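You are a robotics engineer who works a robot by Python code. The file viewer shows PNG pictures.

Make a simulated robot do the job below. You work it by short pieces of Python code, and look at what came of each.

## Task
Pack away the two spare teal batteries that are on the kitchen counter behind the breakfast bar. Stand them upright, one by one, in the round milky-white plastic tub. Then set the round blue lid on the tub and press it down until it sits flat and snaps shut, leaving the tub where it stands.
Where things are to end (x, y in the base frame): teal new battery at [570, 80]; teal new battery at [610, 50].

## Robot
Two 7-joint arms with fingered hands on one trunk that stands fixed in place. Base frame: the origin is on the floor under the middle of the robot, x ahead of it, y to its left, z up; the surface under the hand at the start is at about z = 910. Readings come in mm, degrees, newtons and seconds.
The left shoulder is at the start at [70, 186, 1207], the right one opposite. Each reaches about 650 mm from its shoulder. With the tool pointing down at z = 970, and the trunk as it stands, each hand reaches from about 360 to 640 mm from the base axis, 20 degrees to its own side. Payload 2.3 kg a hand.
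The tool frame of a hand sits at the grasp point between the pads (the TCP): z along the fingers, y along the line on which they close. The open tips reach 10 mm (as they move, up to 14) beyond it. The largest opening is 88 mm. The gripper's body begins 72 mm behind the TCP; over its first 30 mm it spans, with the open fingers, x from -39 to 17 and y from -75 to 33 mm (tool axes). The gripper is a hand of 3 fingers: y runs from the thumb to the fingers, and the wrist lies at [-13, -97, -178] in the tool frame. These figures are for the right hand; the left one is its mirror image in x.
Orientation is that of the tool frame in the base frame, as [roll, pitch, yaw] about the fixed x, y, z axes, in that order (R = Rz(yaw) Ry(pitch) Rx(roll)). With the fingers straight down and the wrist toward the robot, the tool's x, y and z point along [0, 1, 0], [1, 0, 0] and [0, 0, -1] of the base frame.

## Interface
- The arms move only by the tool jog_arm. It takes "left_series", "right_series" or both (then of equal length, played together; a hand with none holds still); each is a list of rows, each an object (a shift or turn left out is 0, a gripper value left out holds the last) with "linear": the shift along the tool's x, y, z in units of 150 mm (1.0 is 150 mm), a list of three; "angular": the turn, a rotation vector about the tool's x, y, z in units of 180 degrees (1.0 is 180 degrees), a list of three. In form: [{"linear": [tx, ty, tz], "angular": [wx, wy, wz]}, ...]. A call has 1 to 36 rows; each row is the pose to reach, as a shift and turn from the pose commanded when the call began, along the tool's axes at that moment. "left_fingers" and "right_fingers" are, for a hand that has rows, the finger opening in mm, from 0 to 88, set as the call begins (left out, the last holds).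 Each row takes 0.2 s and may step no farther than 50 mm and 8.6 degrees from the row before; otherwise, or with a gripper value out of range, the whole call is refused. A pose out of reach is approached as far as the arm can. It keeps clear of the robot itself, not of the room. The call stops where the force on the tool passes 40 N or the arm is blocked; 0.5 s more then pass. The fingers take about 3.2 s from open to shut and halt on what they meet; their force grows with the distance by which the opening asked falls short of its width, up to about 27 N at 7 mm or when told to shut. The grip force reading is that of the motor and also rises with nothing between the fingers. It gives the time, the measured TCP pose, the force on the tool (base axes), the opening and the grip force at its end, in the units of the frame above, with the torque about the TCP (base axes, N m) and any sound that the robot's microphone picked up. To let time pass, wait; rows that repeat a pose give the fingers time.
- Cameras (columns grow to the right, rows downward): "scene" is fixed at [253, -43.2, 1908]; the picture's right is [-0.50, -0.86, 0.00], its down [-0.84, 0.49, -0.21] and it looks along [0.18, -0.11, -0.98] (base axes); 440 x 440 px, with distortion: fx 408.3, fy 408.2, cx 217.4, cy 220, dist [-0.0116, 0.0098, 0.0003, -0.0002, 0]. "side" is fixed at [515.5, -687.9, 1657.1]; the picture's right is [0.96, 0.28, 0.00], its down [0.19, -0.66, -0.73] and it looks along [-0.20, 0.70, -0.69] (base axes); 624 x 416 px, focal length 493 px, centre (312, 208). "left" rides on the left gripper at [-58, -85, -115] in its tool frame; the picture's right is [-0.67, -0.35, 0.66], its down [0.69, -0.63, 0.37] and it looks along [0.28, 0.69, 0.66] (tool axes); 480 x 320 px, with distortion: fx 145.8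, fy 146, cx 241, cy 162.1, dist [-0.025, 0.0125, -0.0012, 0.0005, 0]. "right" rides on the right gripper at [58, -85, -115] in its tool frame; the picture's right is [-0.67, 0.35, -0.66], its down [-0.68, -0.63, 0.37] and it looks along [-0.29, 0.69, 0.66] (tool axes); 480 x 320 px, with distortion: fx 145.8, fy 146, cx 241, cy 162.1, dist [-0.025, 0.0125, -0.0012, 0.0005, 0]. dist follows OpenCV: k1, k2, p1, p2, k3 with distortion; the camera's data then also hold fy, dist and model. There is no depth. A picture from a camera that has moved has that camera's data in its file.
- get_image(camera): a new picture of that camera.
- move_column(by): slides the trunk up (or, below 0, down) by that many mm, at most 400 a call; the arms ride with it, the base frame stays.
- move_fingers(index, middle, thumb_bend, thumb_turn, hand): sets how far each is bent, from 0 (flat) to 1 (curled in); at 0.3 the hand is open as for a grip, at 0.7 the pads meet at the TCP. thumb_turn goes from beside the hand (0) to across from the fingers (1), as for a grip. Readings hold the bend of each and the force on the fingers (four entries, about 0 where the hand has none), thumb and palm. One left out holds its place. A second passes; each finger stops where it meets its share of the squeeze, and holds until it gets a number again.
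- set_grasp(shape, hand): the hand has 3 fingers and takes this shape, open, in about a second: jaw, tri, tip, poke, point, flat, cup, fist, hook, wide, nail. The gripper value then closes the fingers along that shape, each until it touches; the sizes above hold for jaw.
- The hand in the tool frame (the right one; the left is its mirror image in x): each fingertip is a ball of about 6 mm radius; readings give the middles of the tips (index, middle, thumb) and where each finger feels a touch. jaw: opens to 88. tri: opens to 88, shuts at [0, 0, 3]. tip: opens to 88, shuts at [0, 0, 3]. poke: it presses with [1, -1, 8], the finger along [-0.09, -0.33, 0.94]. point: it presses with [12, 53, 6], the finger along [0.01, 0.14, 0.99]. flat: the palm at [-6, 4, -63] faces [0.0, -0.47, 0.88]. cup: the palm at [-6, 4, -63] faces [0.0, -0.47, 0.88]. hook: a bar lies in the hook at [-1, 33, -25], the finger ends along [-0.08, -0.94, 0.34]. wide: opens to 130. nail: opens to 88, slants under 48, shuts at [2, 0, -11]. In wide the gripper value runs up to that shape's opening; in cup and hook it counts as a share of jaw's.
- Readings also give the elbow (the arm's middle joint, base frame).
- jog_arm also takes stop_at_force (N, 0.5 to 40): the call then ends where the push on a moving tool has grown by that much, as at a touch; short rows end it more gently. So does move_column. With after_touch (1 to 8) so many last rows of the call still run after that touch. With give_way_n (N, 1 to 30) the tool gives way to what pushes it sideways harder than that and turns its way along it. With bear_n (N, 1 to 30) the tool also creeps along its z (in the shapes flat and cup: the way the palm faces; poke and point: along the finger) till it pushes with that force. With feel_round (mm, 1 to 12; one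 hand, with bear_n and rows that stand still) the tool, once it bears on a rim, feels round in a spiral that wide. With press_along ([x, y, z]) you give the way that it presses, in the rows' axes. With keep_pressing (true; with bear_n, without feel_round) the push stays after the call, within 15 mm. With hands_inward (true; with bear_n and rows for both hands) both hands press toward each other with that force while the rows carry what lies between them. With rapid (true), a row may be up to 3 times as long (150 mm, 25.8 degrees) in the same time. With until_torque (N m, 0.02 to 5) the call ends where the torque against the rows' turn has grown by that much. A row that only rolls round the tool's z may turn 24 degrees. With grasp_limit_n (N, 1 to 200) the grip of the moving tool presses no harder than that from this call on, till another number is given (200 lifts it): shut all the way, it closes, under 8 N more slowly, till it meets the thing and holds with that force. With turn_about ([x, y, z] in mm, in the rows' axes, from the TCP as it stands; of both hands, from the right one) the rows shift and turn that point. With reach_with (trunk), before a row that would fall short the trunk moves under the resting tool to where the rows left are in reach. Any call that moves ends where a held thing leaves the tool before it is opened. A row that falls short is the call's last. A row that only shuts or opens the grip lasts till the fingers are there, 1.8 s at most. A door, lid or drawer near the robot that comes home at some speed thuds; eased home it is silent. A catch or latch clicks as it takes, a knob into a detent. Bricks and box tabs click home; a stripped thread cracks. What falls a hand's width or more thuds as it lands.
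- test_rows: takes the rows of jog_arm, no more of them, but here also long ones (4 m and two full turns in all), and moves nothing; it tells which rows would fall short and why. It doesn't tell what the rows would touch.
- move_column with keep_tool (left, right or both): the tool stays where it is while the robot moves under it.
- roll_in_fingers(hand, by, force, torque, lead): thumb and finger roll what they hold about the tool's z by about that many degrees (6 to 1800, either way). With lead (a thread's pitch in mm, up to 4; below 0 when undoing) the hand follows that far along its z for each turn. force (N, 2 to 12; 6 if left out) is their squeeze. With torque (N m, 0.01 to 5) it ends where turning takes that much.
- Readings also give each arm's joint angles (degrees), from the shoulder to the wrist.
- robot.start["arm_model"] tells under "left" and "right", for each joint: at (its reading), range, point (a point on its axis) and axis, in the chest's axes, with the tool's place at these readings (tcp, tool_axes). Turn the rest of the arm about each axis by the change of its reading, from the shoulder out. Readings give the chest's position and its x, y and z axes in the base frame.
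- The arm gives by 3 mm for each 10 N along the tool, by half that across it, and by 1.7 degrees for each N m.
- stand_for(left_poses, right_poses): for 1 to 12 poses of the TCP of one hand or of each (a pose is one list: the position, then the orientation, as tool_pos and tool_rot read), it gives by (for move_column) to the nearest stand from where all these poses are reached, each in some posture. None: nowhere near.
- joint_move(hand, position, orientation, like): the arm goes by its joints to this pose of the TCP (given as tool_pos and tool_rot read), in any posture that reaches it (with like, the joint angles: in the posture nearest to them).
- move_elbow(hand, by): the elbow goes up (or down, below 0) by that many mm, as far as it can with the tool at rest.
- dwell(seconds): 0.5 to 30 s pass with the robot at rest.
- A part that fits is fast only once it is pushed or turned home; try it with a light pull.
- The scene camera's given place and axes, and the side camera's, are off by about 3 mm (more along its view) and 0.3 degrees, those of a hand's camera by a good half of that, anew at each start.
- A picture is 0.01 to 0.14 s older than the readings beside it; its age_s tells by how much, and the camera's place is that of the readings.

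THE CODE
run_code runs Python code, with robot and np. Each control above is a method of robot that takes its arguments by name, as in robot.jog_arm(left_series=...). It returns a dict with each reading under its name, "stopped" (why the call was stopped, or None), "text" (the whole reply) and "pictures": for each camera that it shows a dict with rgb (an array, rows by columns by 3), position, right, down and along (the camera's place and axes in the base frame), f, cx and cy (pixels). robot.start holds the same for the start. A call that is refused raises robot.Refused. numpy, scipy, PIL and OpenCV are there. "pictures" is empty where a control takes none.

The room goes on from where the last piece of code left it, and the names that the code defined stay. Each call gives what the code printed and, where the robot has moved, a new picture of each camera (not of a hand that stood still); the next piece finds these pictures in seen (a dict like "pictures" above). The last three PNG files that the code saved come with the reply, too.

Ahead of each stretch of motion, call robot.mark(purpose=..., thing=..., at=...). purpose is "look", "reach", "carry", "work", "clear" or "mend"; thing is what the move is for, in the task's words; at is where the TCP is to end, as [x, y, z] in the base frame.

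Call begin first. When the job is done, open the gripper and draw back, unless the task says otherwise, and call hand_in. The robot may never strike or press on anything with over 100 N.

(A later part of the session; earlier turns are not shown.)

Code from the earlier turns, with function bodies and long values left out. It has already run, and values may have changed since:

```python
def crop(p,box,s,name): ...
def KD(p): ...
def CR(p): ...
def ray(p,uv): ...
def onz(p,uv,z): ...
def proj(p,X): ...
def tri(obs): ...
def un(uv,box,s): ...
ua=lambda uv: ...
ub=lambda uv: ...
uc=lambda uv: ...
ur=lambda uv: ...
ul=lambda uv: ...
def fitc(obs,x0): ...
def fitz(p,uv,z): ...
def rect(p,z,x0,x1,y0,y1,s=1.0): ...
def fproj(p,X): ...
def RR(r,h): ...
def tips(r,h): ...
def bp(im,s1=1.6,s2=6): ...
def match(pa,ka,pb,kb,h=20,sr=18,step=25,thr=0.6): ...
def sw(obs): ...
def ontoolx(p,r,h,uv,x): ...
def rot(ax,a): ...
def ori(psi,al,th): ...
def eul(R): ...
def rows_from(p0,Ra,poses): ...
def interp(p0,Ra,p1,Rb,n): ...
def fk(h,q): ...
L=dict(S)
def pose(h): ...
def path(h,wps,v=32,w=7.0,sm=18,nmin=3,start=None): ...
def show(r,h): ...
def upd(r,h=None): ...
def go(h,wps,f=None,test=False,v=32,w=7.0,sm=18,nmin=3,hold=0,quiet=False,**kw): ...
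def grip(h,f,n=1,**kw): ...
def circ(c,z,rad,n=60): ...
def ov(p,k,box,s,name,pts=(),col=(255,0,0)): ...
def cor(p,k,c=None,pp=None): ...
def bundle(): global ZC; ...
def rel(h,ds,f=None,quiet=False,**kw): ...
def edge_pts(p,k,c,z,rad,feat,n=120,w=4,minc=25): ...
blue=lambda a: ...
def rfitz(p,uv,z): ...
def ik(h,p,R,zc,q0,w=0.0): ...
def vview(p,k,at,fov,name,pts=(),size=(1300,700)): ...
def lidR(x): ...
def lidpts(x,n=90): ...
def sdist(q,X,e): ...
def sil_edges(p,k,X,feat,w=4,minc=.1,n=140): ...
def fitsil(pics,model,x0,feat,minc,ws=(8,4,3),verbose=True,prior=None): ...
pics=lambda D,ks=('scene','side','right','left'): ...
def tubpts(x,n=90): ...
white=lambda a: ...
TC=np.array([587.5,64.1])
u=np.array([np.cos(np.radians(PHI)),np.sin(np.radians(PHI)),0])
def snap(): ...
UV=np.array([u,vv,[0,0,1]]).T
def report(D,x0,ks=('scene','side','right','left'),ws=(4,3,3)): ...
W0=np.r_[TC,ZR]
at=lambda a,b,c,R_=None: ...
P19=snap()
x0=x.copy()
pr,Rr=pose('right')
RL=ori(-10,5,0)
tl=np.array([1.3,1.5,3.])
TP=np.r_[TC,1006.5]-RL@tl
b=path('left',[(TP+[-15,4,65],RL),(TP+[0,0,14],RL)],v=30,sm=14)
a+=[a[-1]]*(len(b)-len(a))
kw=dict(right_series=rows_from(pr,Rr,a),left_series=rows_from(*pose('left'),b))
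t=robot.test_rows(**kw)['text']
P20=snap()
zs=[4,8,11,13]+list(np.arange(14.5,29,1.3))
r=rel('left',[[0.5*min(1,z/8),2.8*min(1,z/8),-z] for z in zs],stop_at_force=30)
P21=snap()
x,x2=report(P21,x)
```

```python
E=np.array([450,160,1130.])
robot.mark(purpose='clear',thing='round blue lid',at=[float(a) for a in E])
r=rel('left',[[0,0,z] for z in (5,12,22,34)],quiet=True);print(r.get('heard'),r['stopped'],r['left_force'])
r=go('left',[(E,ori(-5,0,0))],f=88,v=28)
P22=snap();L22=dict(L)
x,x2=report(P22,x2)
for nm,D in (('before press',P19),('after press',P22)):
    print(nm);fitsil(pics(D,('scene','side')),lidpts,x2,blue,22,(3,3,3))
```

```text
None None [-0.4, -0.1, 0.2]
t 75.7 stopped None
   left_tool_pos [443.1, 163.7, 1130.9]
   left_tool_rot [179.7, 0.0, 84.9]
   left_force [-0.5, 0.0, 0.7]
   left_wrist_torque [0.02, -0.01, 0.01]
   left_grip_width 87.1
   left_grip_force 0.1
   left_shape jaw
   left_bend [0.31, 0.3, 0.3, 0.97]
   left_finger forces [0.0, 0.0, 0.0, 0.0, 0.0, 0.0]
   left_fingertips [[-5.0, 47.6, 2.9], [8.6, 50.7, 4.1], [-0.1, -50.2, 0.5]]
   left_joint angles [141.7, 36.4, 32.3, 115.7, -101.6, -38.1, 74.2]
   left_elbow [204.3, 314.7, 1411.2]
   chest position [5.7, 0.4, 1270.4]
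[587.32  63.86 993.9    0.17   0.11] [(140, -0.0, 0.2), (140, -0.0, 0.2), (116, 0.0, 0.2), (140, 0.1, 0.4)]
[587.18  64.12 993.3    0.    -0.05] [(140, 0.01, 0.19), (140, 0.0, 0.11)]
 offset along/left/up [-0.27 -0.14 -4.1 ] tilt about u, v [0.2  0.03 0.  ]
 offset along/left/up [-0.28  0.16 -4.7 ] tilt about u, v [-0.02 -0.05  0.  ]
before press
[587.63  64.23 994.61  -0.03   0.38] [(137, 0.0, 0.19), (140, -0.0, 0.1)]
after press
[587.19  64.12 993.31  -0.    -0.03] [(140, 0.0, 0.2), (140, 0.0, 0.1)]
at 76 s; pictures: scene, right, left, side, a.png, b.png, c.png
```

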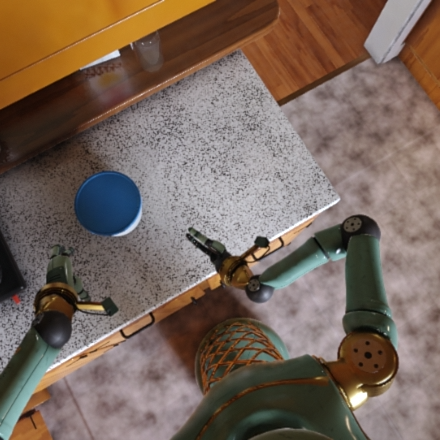

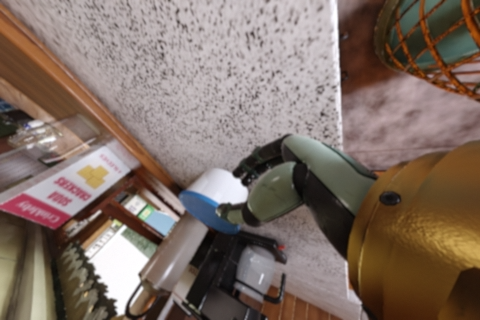

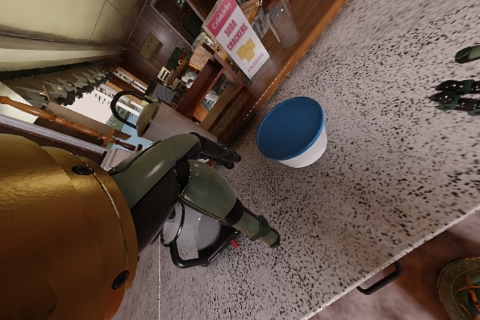

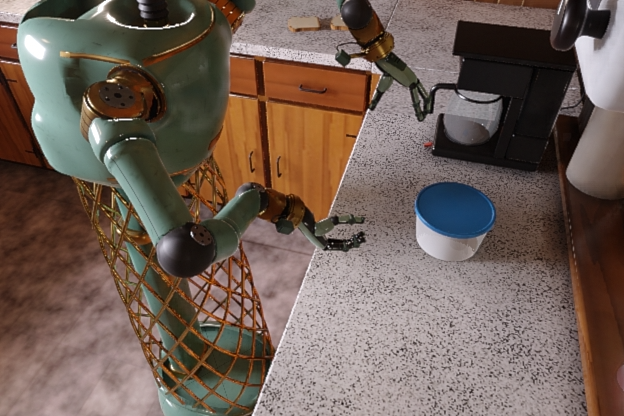

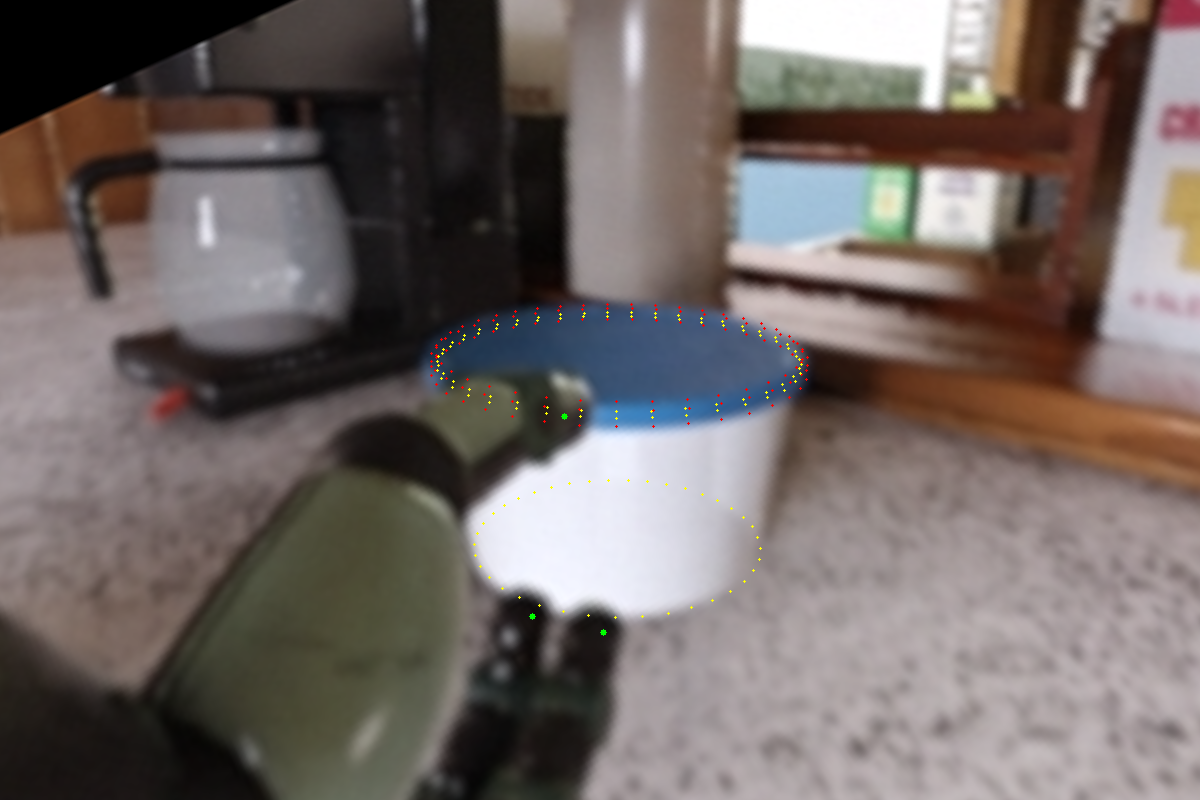

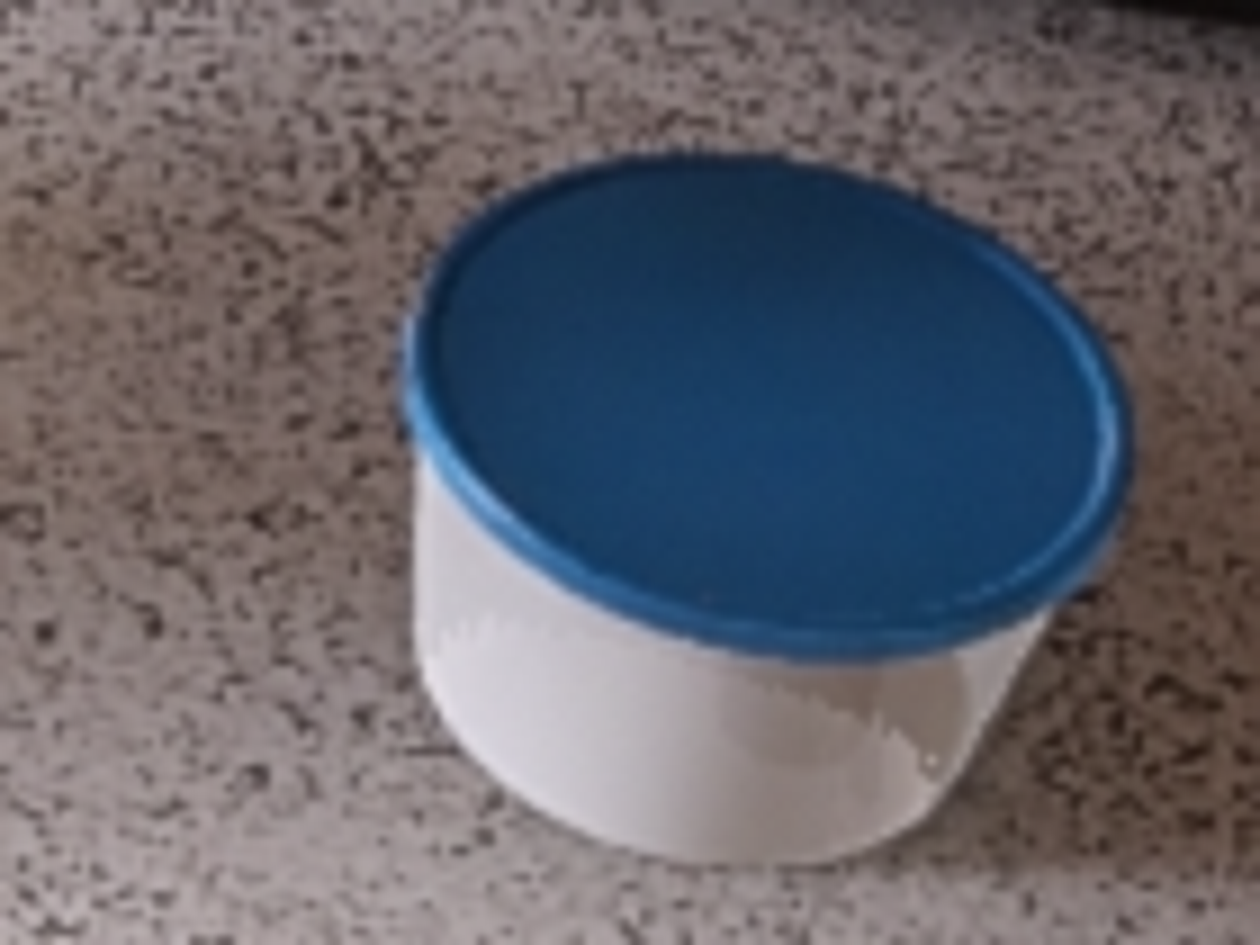

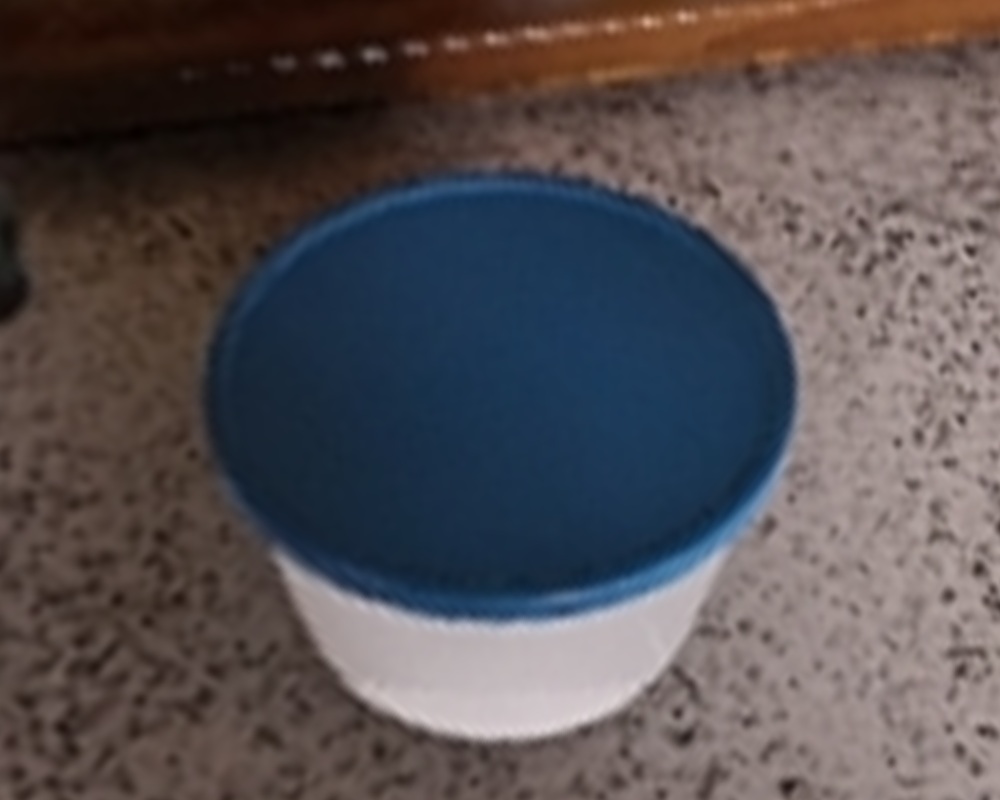

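Request:
hand_in()

```text
Handed in.
```

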